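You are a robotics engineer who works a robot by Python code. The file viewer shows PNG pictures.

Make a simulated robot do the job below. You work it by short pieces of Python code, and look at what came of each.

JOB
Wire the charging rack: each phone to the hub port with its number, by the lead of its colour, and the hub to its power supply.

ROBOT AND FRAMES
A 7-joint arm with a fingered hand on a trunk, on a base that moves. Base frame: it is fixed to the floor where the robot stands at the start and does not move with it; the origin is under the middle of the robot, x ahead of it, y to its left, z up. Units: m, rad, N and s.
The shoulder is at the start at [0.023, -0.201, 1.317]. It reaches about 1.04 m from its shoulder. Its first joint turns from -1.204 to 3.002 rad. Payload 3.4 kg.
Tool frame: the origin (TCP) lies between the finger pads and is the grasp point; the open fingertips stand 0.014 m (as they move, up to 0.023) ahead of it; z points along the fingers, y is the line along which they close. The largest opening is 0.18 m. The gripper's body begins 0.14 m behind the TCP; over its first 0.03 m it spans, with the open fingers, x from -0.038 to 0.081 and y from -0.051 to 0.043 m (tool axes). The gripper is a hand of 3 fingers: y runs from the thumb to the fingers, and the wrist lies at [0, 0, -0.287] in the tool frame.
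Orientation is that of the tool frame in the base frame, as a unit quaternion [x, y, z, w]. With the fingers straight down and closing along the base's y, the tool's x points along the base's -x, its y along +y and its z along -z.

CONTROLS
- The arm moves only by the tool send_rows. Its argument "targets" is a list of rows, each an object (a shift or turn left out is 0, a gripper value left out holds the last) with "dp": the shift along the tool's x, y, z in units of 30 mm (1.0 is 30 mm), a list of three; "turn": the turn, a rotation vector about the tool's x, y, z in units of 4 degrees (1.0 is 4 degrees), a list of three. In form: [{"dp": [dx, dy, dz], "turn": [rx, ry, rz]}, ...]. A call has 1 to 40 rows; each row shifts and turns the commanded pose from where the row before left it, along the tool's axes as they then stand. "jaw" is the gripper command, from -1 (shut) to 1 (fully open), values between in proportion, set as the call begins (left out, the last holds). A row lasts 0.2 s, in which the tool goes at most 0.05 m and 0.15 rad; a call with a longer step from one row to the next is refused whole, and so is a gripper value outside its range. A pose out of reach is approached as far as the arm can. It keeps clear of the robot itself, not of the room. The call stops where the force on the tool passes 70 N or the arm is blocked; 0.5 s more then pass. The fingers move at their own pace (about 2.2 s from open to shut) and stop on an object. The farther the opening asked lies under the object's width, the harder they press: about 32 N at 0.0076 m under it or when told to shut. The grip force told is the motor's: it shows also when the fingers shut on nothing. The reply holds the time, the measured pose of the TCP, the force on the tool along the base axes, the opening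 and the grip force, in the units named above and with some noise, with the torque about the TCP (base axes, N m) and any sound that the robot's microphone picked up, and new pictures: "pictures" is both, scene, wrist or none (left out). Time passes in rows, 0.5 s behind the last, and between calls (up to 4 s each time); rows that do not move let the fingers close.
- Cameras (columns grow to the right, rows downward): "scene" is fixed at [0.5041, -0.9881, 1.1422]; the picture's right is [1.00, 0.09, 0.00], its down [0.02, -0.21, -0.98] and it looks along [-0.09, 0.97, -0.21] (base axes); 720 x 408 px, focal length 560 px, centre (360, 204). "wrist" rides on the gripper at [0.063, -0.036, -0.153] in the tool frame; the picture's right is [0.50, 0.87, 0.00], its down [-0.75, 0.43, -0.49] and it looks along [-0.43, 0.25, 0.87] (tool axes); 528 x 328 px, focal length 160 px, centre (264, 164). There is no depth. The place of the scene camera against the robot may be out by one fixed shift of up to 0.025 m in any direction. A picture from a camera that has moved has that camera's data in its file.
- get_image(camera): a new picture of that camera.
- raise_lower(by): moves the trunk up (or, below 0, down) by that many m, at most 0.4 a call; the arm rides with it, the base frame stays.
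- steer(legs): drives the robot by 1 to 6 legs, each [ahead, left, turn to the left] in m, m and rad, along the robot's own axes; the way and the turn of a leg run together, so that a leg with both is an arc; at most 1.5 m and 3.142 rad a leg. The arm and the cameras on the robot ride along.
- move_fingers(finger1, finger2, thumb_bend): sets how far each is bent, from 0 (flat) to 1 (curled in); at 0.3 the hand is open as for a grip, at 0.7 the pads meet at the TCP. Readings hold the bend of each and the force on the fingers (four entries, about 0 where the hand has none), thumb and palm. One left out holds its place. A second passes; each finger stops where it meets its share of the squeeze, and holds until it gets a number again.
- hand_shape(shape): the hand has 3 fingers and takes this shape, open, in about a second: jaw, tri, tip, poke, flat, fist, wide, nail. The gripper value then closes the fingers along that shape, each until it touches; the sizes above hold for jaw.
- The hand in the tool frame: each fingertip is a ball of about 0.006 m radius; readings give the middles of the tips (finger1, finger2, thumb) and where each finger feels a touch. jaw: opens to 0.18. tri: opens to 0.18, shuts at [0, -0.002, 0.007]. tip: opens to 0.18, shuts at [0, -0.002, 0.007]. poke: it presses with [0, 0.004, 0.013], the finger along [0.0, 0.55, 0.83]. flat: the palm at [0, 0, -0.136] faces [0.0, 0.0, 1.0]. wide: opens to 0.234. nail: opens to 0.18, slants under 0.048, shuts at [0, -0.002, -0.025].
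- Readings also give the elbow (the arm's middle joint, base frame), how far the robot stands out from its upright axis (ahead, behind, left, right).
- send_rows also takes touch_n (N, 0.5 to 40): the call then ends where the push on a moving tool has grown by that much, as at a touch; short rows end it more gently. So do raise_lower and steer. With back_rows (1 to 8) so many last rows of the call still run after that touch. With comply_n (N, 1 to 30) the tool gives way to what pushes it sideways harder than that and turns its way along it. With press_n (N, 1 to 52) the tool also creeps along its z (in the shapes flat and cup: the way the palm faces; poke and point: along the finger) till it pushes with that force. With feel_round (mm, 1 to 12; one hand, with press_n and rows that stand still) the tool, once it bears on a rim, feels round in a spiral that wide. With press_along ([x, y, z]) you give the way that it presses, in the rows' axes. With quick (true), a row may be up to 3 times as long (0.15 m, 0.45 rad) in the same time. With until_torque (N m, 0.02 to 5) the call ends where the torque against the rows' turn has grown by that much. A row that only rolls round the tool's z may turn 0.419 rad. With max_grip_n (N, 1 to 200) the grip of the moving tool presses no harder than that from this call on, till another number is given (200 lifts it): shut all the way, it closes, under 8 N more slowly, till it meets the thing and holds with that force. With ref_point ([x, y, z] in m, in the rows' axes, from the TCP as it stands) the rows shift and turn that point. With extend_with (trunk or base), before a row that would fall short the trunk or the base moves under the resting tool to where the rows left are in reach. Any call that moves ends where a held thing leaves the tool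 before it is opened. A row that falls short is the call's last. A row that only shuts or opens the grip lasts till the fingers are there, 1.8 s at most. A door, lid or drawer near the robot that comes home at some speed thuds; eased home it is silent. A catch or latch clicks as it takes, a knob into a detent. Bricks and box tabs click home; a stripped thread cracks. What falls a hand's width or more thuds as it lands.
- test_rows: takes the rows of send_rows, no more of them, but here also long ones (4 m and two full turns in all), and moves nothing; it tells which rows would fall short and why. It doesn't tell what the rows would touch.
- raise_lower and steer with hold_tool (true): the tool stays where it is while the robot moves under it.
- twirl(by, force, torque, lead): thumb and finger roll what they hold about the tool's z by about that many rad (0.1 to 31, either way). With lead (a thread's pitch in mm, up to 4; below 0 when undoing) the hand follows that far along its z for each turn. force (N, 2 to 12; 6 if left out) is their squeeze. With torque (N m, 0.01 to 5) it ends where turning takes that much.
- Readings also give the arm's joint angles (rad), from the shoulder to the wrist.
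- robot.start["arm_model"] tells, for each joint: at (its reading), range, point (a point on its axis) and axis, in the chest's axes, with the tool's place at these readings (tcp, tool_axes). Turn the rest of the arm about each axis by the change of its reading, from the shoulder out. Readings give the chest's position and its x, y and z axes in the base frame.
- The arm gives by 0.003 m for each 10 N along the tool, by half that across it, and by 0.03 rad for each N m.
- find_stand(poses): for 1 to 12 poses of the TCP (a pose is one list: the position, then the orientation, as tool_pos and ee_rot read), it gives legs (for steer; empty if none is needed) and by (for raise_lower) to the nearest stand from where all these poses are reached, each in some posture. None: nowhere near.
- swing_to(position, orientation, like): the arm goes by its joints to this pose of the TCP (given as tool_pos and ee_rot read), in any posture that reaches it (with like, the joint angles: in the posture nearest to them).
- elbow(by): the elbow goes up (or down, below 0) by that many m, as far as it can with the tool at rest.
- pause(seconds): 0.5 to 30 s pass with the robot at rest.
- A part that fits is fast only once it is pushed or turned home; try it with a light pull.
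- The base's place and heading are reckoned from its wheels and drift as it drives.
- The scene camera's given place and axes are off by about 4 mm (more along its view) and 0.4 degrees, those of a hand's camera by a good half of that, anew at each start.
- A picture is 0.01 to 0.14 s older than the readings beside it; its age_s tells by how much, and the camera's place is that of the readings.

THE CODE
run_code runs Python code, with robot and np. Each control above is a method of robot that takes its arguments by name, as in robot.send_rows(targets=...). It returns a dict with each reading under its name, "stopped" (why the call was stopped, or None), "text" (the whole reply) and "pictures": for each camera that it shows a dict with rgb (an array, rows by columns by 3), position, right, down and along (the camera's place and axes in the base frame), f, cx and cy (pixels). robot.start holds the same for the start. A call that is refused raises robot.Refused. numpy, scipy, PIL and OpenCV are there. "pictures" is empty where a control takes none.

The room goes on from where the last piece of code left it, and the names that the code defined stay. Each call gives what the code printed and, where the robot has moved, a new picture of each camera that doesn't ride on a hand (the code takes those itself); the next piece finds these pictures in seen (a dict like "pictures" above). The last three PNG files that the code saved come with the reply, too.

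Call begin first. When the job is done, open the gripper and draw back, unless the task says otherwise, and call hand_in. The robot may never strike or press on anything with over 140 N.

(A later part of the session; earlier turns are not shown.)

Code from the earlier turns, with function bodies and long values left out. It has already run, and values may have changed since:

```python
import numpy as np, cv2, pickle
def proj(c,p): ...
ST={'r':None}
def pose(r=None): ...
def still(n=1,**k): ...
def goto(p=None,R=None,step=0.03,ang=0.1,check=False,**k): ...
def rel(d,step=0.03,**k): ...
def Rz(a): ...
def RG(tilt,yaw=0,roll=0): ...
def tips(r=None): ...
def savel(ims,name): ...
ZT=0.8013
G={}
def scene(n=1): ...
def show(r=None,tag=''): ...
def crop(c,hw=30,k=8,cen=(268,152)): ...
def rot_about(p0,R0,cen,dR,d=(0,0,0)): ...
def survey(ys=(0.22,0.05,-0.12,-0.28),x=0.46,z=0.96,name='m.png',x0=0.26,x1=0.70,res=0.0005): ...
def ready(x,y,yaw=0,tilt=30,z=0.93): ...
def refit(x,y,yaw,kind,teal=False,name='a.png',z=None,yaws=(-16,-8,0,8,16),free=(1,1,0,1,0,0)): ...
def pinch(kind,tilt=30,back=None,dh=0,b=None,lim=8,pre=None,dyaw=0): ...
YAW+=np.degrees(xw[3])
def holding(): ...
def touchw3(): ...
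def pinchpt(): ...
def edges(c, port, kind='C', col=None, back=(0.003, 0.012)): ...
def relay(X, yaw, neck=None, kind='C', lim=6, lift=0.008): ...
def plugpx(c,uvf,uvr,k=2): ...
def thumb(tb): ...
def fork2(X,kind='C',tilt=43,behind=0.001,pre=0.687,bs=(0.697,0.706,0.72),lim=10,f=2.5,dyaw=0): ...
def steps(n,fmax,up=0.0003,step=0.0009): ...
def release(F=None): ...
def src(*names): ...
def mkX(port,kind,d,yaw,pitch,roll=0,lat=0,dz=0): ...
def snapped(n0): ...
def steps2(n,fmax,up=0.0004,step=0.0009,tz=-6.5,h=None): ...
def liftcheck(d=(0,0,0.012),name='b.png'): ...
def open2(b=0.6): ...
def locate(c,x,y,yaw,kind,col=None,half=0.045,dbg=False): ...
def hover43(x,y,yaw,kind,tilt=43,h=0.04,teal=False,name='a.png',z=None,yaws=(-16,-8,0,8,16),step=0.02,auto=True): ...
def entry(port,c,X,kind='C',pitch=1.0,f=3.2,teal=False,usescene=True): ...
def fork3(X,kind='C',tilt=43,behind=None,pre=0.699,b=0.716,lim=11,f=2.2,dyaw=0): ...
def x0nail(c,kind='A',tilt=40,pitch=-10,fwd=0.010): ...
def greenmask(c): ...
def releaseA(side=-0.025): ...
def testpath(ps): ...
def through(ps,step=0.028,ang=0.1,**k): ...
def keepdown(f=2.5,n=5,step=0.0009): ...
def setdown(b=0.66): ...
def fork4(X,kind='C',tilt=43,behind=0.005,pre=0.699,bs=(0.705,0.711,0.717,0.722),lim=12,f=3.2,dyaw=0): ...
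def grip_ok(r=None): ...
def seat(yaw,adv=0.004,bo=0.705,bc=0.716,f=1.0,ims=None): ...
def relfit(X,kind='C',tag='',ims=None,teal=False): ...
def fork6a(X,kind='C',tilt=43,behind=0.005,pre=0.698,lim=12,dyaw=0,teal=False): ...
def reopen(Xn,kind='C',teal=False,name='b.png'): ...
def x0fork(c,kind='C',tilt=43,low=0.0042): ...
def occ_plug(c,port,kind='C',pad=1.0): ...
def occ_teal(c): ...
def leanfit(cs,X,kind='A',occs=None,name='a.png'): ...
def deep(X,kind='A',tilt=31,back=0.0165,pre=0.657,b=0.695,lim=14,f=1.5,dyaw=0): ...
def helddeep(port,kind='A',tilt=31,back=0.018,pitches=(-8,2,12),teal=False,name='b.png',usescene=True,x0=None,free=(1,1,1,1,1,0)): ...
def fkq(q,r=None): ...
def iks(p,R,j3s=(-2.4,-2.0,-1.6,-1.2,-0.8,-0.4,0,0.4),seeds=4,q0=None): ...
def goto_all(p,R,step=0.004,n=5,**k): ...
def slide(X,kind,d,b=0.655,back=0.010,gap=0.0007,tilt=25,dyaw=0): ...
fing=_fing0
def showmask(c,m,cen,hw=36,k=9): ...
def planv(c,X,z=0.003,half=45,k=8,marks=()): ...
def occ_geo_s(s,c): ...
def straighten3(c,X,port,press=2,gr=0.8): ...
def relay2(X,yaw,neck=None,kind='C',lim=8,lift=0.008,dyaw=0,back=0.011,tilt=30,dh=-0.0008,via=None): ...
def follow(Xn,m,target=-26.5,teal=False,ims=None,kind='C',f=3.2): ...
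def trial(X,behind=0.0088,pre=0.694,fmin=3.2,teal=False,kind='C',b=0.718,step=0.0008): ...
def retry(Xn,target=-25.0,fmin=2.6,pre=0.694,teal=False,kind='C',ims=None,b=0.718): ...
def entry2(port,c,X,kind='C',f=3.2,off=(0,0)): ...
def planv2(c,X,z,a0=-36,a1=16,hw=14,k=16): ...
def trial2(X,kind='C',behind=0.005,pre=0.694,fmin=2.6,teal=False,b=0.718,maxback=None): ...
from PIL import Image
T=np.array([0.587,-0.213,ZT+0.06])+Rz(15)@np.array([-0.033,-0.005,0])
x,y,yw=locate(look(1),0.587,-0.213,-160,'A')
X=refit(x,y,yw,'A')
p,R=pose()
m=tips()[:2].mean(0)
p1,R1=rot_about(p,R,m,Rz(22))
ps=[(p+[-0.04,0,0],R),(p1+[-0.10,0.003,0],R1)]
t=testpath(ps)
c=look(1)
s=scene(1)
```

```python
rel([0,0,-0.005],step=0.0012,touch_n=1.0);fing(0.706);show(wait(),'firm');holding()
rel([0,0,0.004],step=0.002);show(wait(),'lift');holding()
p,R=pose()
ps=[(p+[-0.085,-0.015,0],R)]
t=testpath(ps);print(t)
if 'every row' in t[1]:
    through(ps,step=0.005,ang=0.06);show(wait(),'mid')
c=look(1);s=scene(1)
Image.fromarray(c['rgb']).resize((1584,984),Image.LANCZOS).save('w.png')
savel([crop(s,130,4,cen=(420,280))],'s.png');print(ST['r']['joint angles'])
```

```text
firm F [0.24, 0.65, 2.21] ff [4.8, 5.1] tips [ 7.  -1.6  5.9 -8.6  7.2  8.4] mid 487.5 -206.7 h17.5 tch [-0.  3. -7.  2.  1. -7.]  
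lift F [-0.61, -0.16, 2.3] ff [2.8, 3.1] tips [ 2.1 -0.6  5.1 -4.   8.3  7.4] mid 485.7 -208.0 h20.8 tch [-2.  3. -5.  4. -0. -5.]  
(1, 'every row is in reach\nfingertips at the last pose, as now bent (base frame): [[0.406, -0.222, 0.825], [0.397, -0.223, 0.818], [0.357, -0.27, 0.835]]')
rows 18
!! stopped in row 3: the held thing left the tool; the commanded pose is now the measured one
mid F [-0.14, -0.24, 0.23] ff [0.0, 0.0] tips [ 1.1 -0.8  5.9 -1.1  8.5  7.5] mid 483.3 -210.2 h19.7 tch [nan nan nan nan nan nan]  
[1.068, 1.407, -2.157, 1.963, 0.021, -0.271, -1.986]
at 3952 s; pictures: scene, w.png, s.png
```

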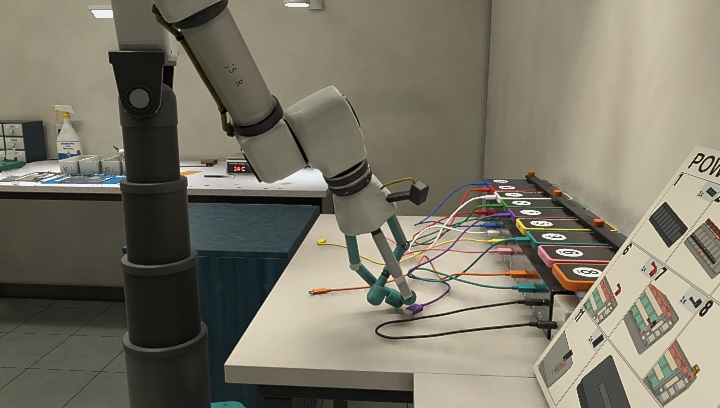

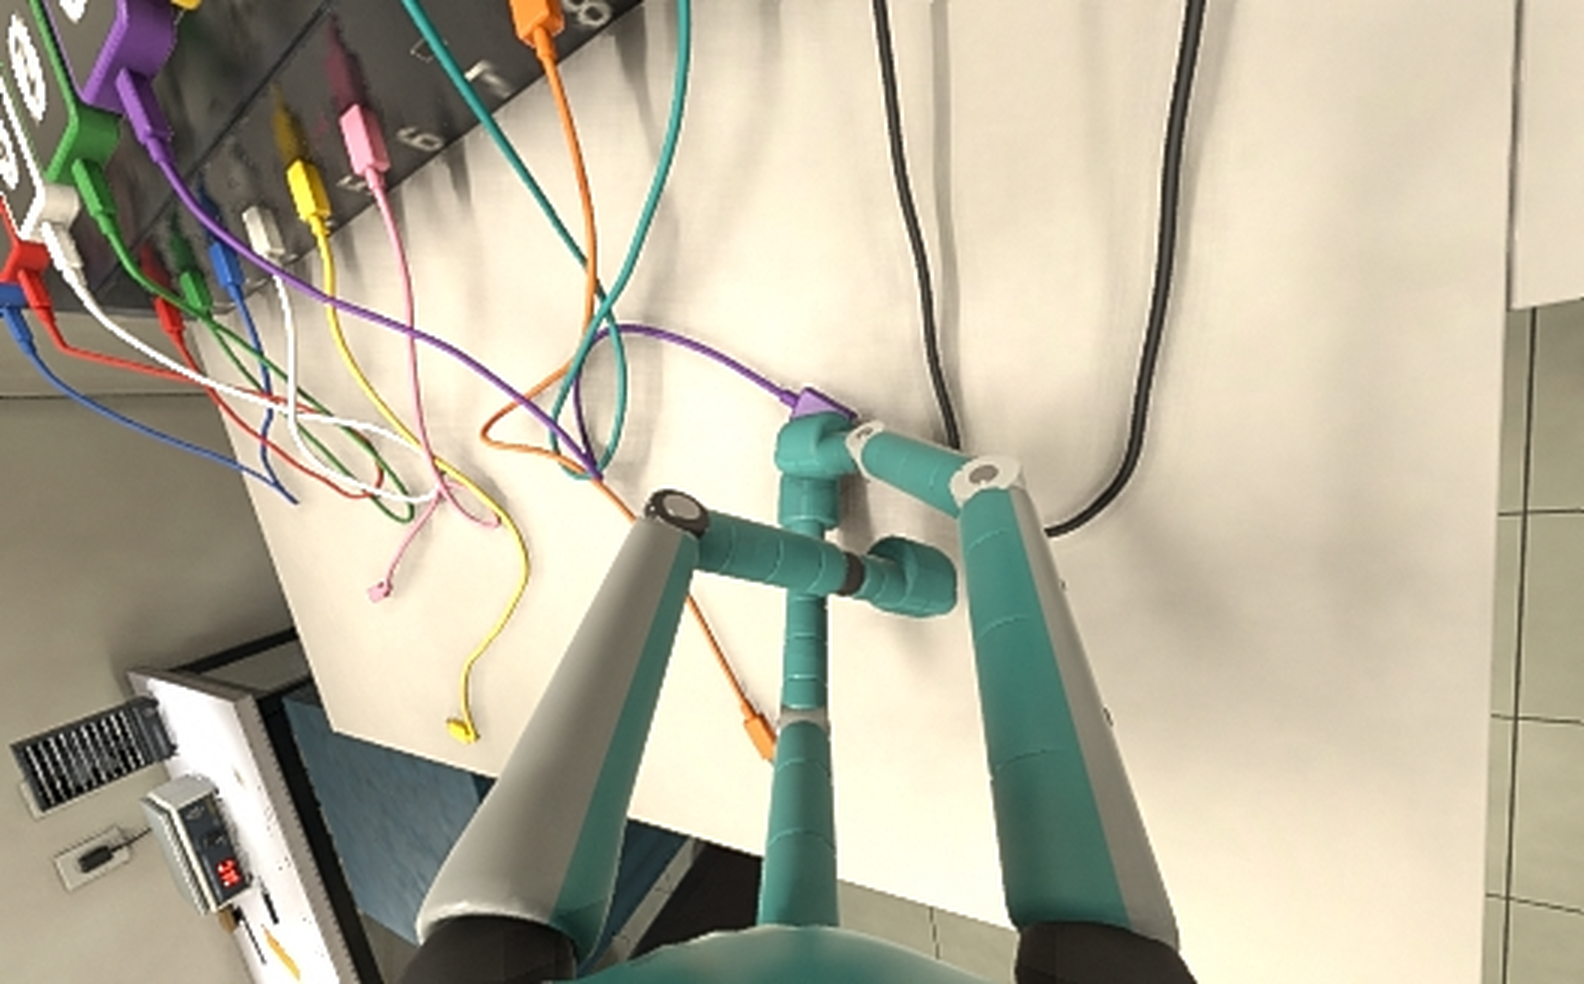

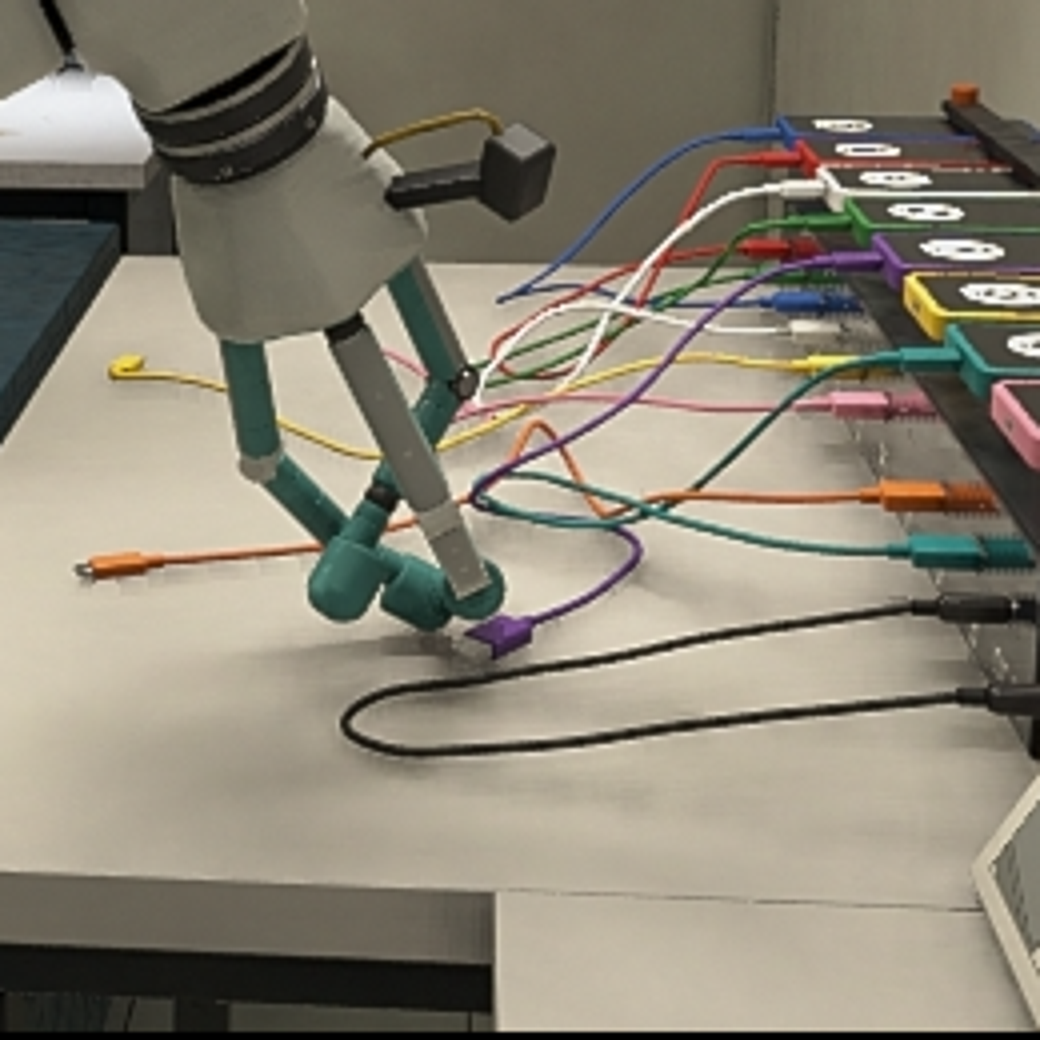

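```python
rel([0,0,0.05],step=0.015);open2()
goto(np.array([0.49,-0.2,0.92]),RG(30,-40),step=0.02,ang=0.12)
X=hover43(0.49,-0.215,-118,'A',tilt=30,h=0.05)
c=G['c'];savel([planv(c,X,half=60,k=6)],'p.png')
s=scene(2); savel([crop(s,40,8,cen=tuple(int(v) for v in proj(s,X[:3])))],'s.png')
```

```text
blob [ 0.4975 -0.2126] -124.8 area 1.16
plug [   0.4905   -0.2225    0.8048 -126.7428    0.        0.    ] rms 0.40 mid [ 0.4973 -0.2134  0.8048] joints [0.991, 0.782, -1.553, 1.724, 1.175, -1.772, 0.182]
at 3963 s; pictures: scene, a.png, p.png, s.png
```

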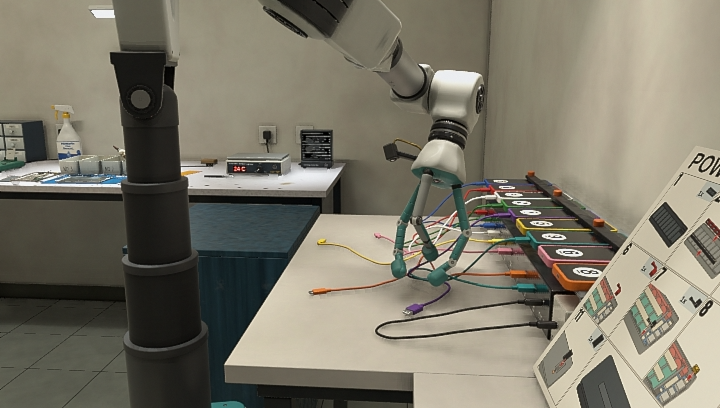

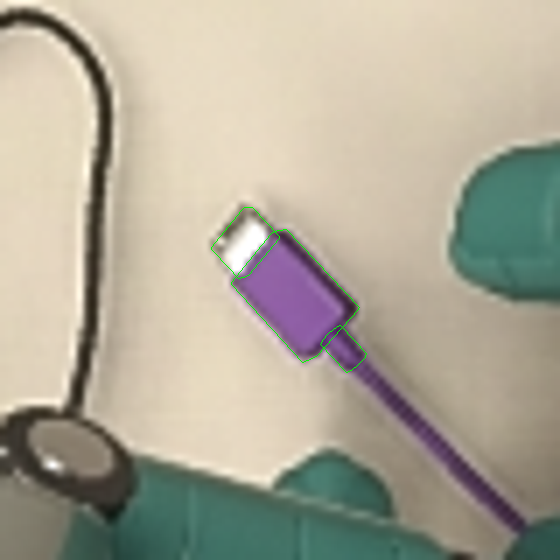

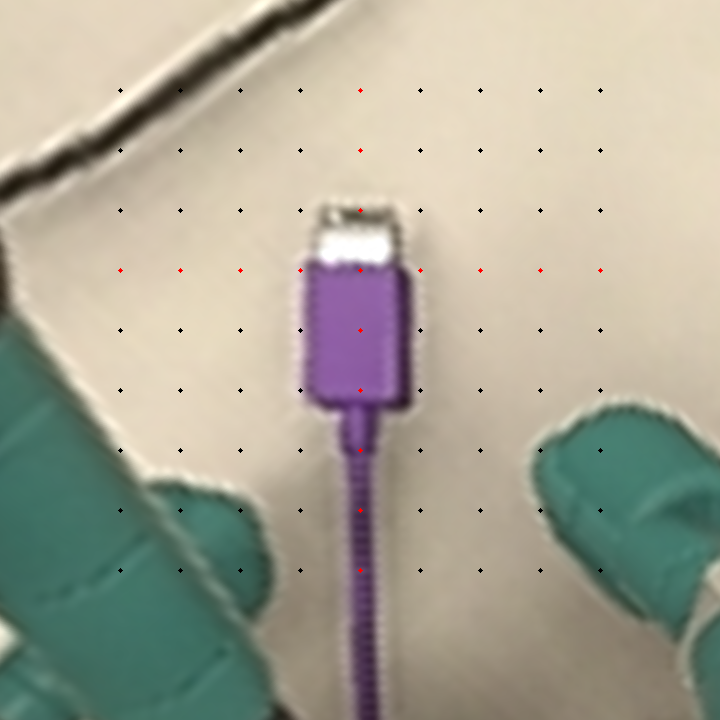

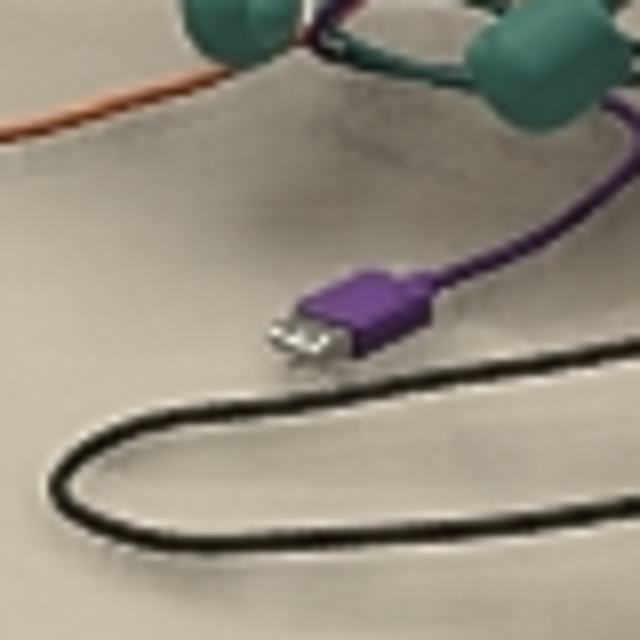

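```python
pinch('A',tilt=30,back=0.0135,dh=-0.0018,lim=10,pre=0.657);holding()
rel([0,0,0.008],step=0.003);show(wait(),'lift');holding()
p,R=pose();m=tips()[:2].mean(0)
p1,R1=rot_about(p,R,m,Rz(-12))
ps=[(p1+[-0.05,0.0,0],R1),(p1+[-0.10,-0.005,0],R1)]
t=testpath(ps);print(t)
if 'every row' in t[1]:
    through(ps,step=0.005,ang=0.06);show(wait(),'mid')
c=look(1);s=scene(1)
Image.fromarray(c['rgb']).resize((1584,984),Image.LANCZOS).save('w.png')
savel([crop(s,130,4,cen=(420,280))],'s.png');print(ST['r']['joint angles'])
```

```text
err [ 0.4  0.7 -0.8]
pre F [-0.43, -0.02, -0.2] ff [0.0, 0.0] tips [ 14.9   9.2   7.3 -15.    8.7   7. ] mid 499.9 -209.7 h7.4 tch [nan nan nan nan nan nan]  
closed F [0.25, 0.1, 2.69] ff [6.1, 5.7] tips [  9.5   4.1   7.7 -10.8   3.3   8.2] mid 497.5 -212.2 h11.8 tch [ 2. -1. -6. -2.  3. -7.]  
lift F [0.04, 0.2, -0.18] ff [5.5, 5.4] tips [10.9  4.8  7.8 -9.2  6.7  7.9] mid 497.1 -212.2 h17.4 tch [ 1. -2. -8. -2.  0. -7.]  
(2, 'every row is in reach\nfingertips at the last pose, as now bent (base frame): [[0.39, -0.21, 0.819], [0.404, -0.224, 0.818], [0.445, -0.175, 0.834]]')
rows 22
mid F [0.1, 0.15, 0.0] ff [5.3, 5.3] tips [10.9  4.8  7.8 -9.2  6.7  7.9] mid 396.1 -216.6 h16.2 tch [ 1. -2. -8. -3.  0. -7.]  
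[0.841, 0.949, -1.503, 1.881, 1.251, -1.672, 0.518]
at 3977 s; pictures: scene, w.png, s.png
```

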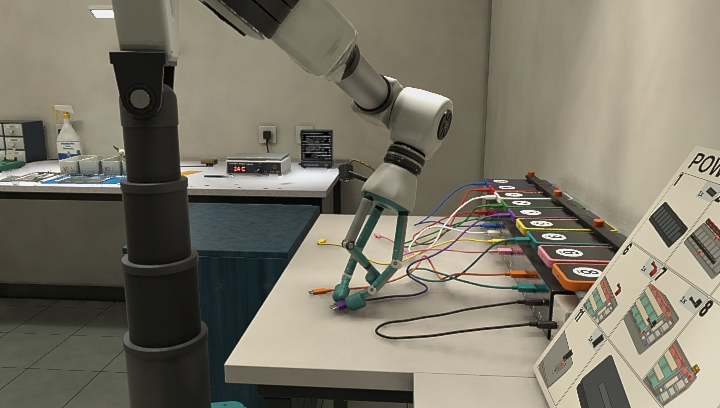

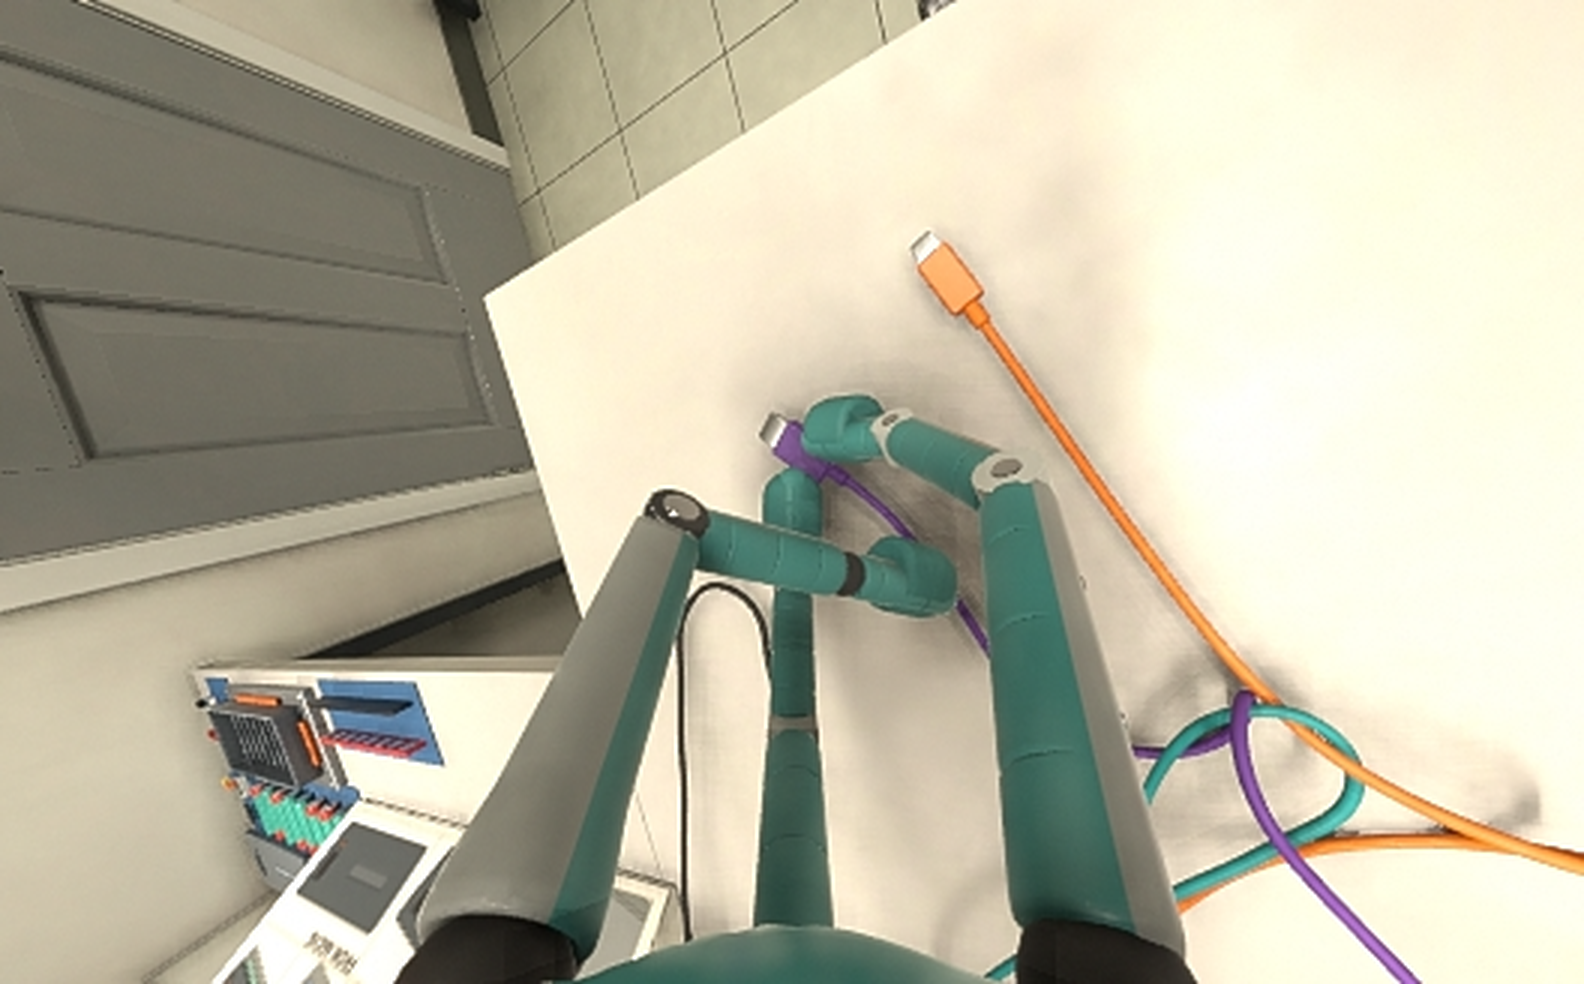

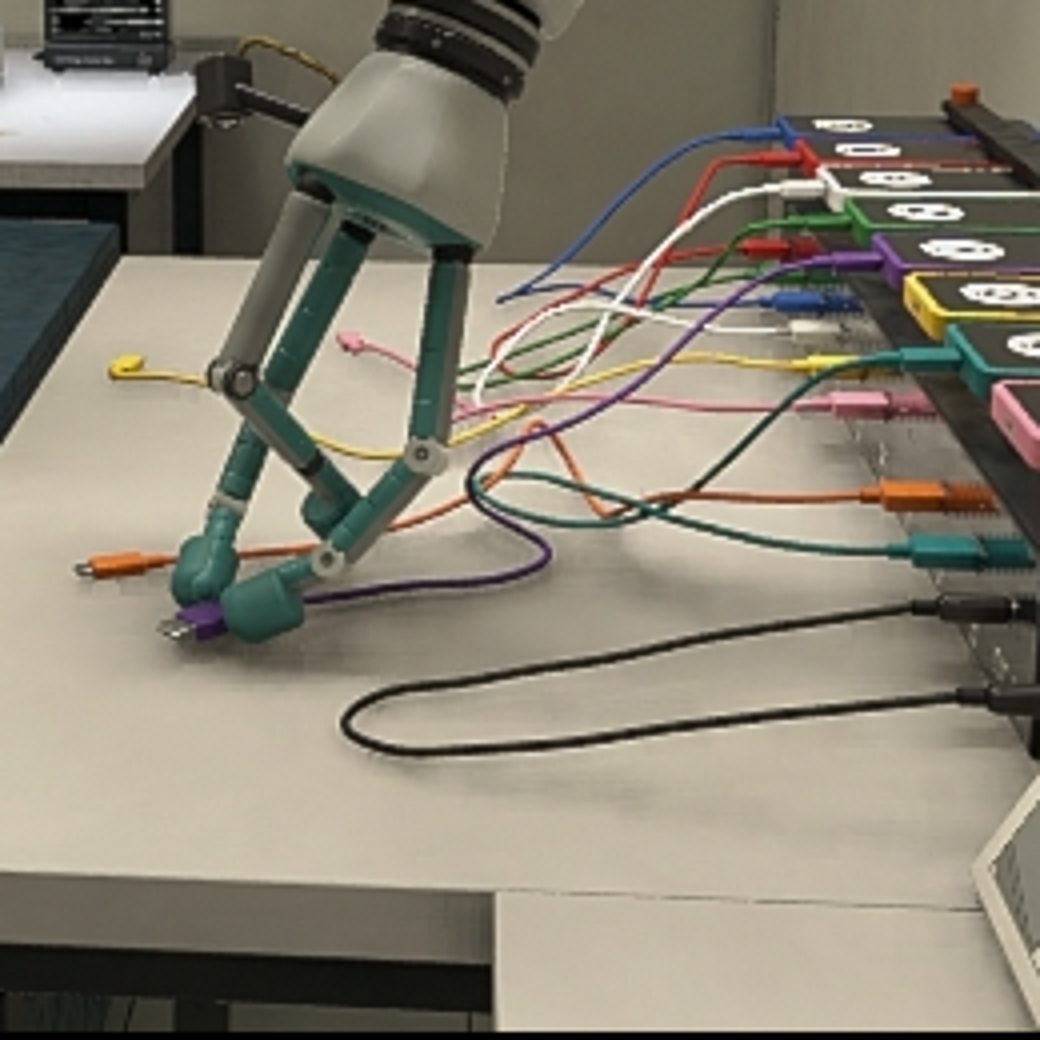

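```python
pin=np.array([0,0.005,0.0078])
def TP(x,y,z,yaw,tilt=30):
    R=RG(tilt,yaw);return (np.array([x,y,z])-R@pin,R)
ps=[TP(0.375,-0.20,0.845,-140),TP(0.35,-0.15,0.858,-140),TP(0.36,-0.13,0.86,-100)]
t=testpath(ps);print(t)
if 'every row' in t[1]:
    through(ps,step=0.007,ang=0.07);show(wait(),'mid')
c=look(1);s=scene(1)
Image.fromarray(c['rgb']).resize((1584,984),Image.LANCZOS).save('w.png')
savel([crop(s,130,4,cen=(420,280))],'s.png');print(ST['r']['joint angles'])
```

```text
(5, 'every row is in reach\nfingertips at the last pose, as now bent (base frame): [[0.349, -0.128, 0.86], [0.369, -0.13, 0.86], [0.372, -0.066, 0.876]]')
rows 25
mid F [0.09, -0.03, -0.41] ff [5.1, 5.3] tips [11.2  5.4  9.4 -9.2  6.7  7.9] mid 359.0 -129.1 h58.2 tch [ 2. -0. -6. -3. -1. -6.]  
[1.012, 0.763, -1.798, 2.171, 1.072, -1.822, 0.408]
at 3983 s; pictures: scene, w.png, s.png
```

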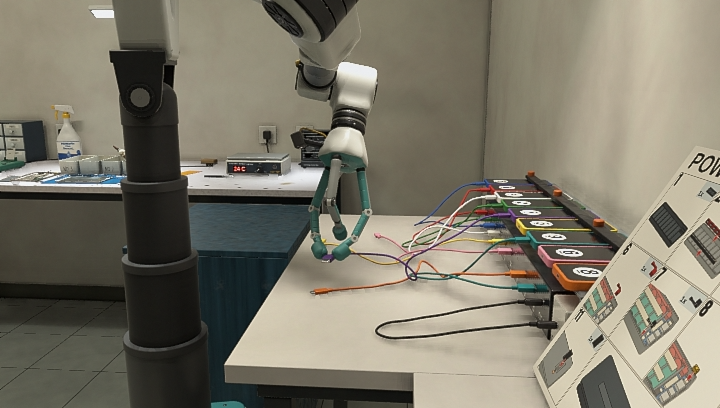

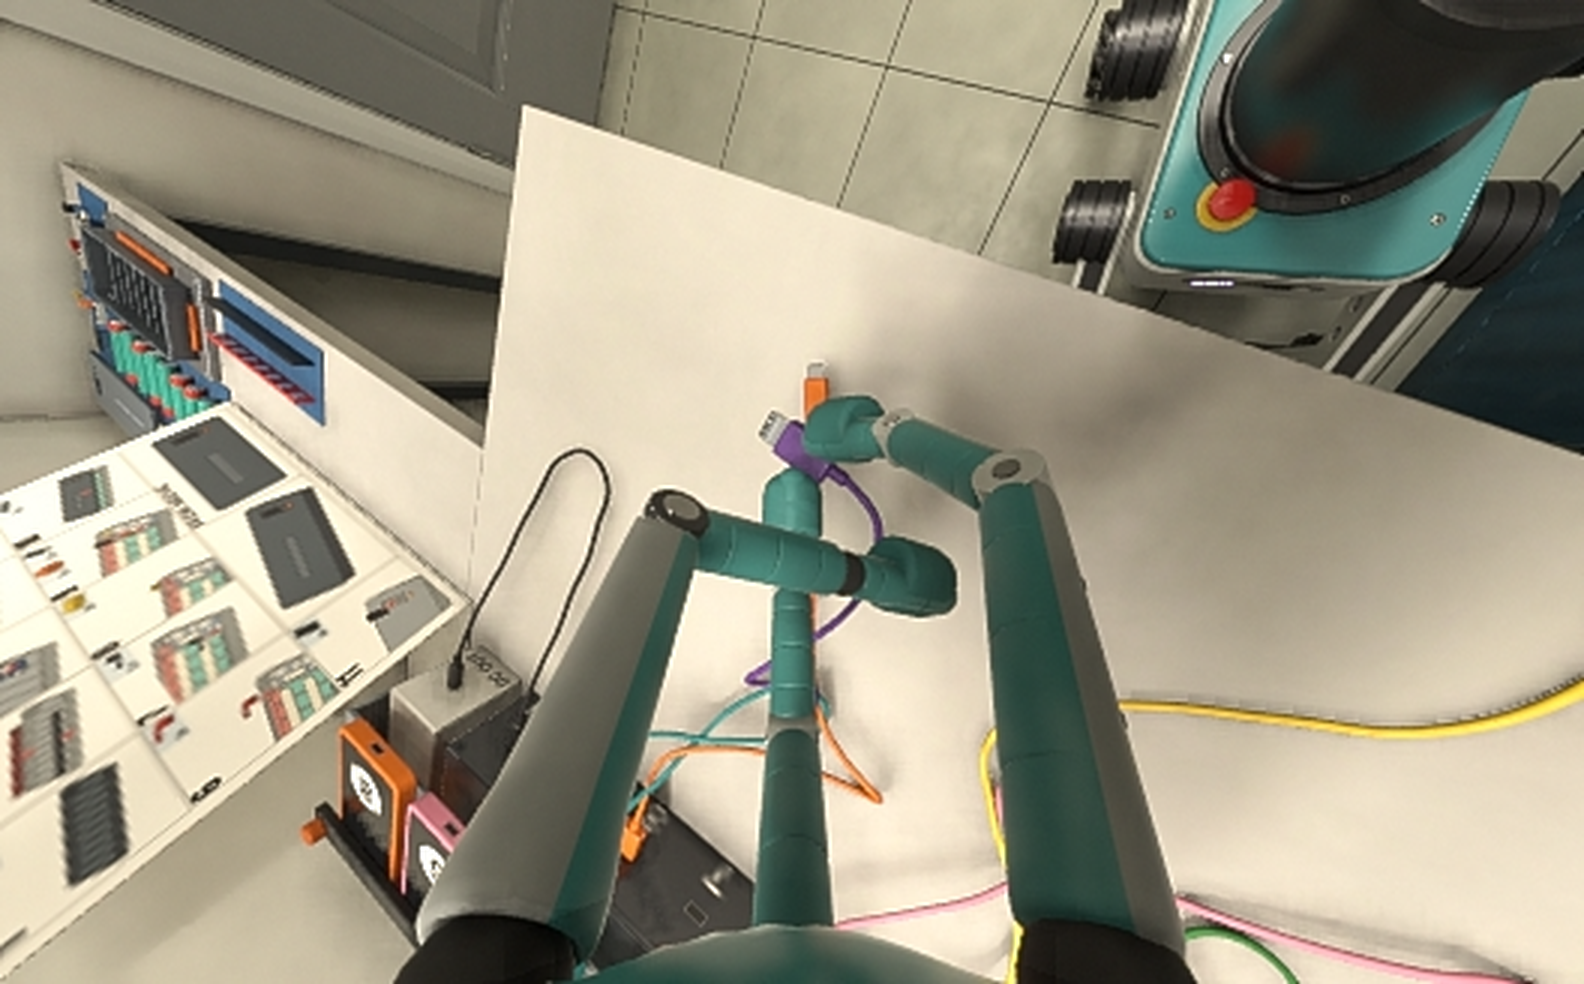

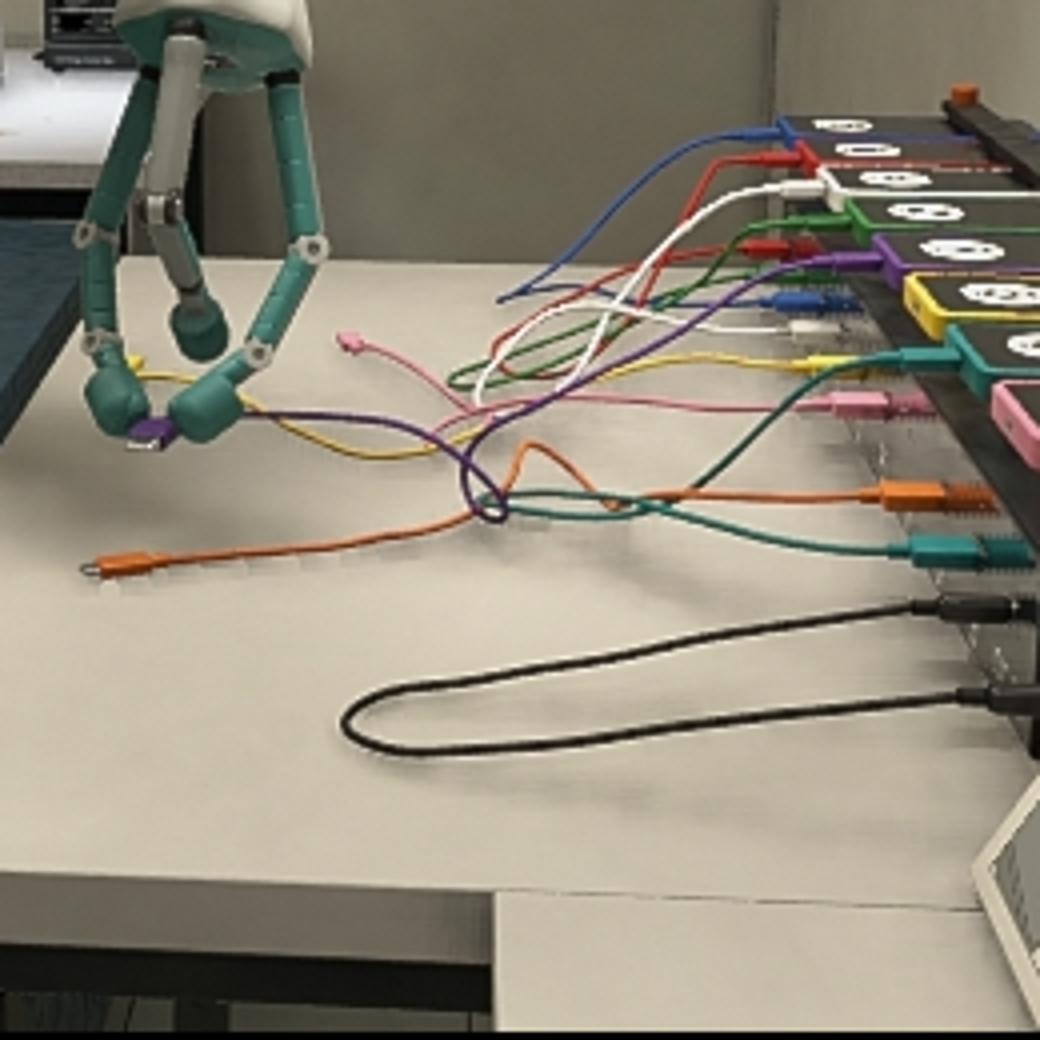

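```python
ps=[TP(0.39,-0.14,0.862,-55),TP(0.44,-0.14,0.868,-15)]
t=testpath(ps);print(t)
if 'every row' in t[1]:
    through(ps,step=0.007,ang=0.07);show(wait(),'mid')
c=look(1);s=scene(1)
Image.fromarray(c['rgb']).resize((1584,984),Image.LANCZOS).save('w.png')
savel([crop(s,130,4,cen=(420,280))],'s.png');print(ST['r']['joint angles'])
```

```text
(7, 'every row is in reach\nfingertips at the last pose, as now bent (base frame): [[0.438, -0.151, 0.867], [0.442, -0.131, 0.868], [0.378, -0.124, 0.884]]')
rows 22
mid F [-0.19, -0.67, -0.14] ff [5.1, 4.9] tips [11.2  5.4  9.4 -9.2  6.7  7.9] mid 440.2 -140.7 h65.0 tch [ 1.  2. -6.  1. -2. -7.]  
[1.08, 1.056, -2.176, 2.344, 0.129, -1.429, -0.876]
at 3989 s; pictures: scene, w.png, s.png
```

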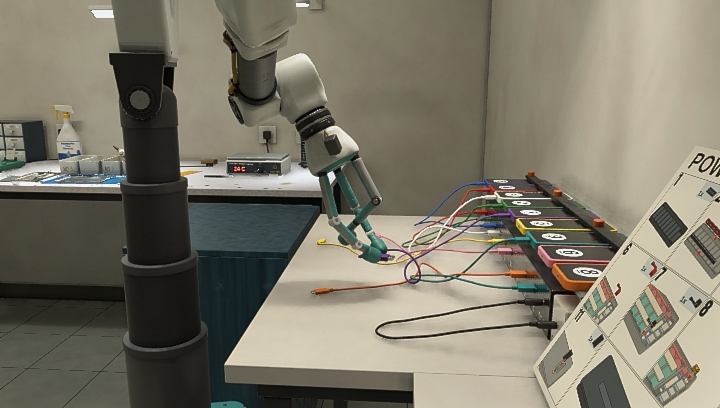

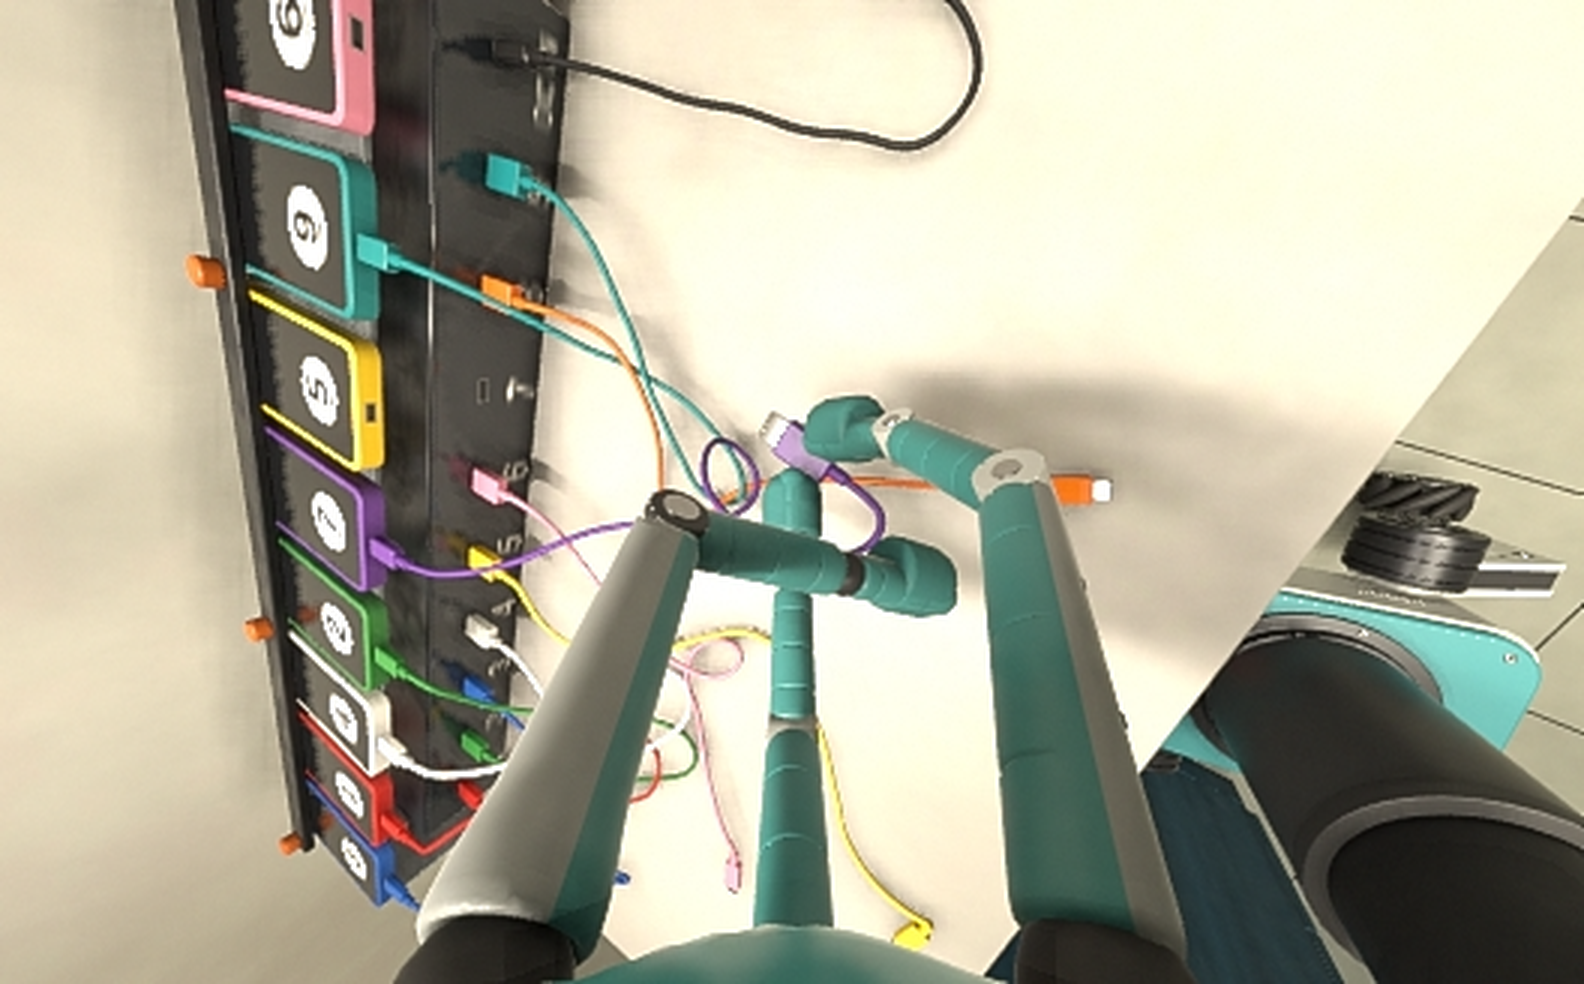

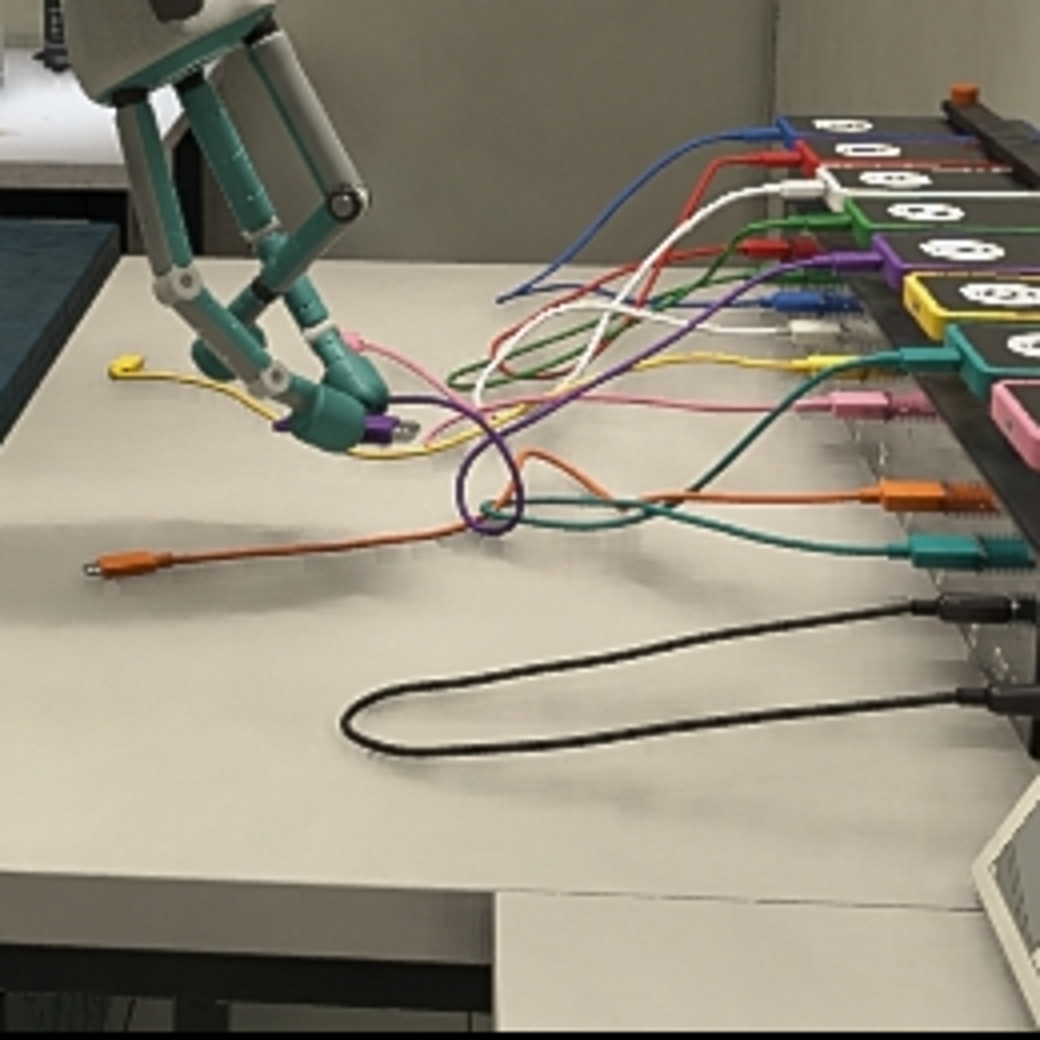

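```python
ps=[TP(0.50,-0.15,0.878,0),TP(0.555,-0.115,0.876,YAW),TP(0.595,-0.09,0.868,YAW)]
t=testpath(ps);print(t)
if 'every row' in t[1]:
    through(ps,step=0.007,ang=0.07);show(wait(),'mid')
c=look(1);s=scene(1)
Image.fromarray(c['rgb']).resize((1584,984),Image.LANCZOS).save('w.png')
savel([crop(s,130,4,cen=(420,280))],'s.png');print(ST['r']['joint angles'])
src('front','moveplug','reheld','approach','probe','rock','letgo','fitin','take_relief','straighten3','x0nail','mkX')
```

```text
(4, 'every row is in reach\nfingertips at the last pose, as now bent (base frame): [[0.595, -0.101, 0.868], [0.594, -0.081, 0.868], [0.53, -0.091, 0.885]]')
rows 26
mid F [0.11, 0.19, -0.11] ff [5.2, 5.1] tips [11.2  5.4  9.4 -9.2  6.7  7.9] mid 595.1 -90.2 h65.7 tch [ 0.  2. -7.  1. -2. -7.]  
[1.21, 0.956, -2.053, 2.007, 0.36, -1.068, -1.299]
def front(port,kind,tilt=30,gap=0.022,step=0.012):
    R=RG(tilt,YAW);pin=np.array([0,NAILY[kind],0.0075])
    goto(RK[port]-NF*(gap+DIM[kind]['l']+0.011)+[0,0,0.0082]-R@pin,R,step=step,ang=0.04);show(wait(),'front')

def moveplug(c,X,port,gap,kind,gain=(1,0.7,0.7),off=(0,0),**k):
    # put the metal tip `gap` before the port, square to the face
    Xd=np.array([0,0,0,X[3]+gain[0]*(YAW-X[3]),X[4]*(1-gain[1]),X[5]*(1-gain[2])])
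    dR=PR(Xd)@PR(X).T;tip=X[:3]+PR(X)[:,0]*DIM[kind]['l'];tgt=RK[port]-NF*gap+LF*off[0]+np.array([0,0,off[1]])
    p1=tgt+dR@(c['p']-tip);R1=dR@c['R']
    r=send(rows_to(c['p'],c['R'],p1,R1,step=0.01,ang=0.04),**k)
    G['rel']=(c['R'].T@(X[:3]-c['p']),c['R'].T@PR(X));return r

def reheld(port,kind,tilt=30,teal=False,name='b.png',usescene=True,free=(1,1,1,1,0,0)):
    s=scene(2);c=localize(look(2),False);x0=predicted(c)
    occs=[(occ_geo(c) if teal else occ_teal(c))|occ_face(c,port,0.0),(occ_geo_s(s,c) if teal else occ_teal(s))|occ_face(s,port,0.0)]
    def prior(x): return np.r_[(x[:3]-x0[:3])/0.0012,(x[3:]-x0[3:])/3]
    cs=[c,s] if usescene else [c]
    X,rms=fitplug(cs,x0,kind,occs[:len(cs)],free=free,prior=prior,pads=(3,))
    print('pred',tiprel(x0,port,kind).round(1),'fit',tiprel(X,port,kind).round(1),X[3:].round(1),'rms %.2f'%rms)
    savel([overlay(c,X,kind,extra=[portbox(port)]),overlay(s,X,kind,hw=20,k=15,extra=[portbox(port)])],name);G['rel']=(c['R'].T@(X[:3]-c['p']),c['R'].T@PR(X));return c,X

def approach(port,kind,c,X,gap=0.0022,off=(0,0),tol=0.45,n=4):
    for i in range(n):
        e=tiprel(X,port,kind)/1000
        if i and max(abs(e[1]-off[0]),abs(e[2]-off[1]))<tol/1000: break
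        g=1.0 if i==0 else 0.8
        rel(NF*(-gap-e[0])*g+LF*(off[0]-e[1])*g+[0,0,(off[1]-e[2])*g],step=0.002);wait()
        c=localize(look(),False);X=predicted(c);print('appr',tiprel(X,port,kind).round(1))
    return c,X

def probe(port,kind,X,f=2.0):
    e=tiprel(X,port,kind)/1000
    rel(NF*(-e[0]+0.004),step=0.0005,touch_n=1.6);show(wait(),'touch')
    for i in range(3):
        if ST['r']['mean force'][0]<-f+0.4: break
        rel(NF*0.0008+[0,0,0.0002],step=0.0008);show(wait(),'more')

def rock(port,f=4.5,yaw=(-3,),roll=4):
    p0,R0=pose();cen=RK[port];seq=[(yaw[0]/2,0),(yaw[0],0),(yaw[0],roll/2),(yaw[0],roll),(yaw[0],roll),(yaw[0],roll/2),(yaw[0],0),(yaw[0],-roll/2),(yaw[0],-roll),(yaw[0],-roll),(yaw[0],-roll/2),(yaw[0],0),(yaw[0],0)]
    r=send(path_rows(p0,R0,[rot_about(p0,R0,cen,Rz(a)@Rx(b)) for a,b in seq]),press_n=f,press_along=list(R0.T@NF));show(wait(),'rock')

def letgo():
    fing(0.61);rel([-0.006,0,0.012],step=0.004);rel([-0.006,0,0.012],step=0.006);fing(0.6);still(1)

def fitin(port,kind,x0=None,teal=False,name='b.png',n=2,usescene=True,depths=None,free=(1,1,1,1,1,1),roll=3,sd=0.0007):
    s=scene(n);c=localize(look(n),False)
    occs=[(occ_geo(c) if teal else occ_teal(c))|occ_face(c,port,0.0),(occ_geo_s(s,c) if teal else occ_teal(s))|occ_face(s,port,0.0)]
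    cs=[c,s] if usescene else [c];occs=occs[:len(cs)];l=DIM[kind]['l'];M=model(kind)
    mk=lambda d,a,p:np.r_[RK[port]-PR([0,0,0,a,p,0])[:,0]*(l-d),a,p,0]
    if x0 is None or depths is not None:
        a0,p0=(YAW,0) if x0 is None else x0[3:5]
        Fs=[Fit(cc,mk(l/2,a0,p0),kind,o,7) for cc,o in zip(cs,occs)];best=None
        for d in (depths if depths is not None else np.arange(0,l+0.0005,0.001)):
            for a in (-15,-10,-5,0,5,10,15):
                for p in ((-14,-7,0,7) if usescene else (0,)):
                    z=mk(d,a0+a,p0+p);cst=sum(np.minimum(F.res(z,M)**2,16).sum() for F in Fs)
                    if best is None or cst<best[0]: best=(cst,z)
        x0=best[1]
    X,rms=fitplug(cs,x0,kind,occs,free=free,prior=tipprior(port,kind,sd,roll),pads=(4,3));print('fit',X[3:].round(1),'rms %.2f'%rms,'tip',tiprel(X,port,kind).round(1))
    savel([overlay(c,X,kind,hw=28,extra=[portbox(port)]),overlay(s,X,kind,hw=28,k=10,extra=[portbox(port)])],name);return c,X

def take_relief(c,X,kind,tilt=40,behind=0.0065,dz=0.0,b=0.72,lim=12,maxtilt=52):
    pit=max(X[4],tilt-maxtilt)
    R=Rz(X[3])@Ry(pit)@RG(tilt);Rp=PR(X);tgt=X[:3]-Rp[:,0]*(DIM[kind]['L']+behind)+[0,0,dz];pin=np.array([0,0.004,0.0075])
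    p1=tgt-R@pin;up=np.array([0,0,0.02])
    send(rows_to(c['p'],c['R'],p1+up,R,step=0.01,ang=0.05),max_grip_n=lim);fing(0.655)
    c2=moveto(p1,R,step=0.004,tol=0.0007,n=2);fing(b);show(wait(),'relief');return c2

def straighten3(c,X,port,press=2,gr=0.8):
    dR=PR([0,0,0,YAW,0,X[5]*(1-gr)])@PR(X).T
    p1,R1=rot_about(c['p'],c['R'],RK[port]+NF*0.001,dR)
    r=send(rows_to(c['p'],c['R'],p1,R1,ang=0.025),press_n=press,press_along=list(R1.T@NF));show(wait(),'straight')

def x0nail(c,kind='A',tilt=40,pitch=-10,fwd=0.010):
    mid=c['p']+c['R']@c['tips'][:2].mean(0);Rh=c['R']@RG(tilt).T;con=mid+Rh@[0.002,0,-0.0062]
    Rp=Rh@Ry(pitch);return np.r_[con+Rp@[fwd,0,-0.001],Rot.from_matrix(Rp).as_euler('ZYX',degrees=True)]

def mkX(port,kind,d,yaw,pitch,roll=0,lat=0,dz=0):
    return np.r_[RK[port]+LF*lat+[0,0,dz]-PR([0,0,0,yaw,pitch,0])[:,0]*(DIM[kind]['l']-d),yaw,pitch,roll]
at 3995 s; pictures: scene, w.png, s.png
```

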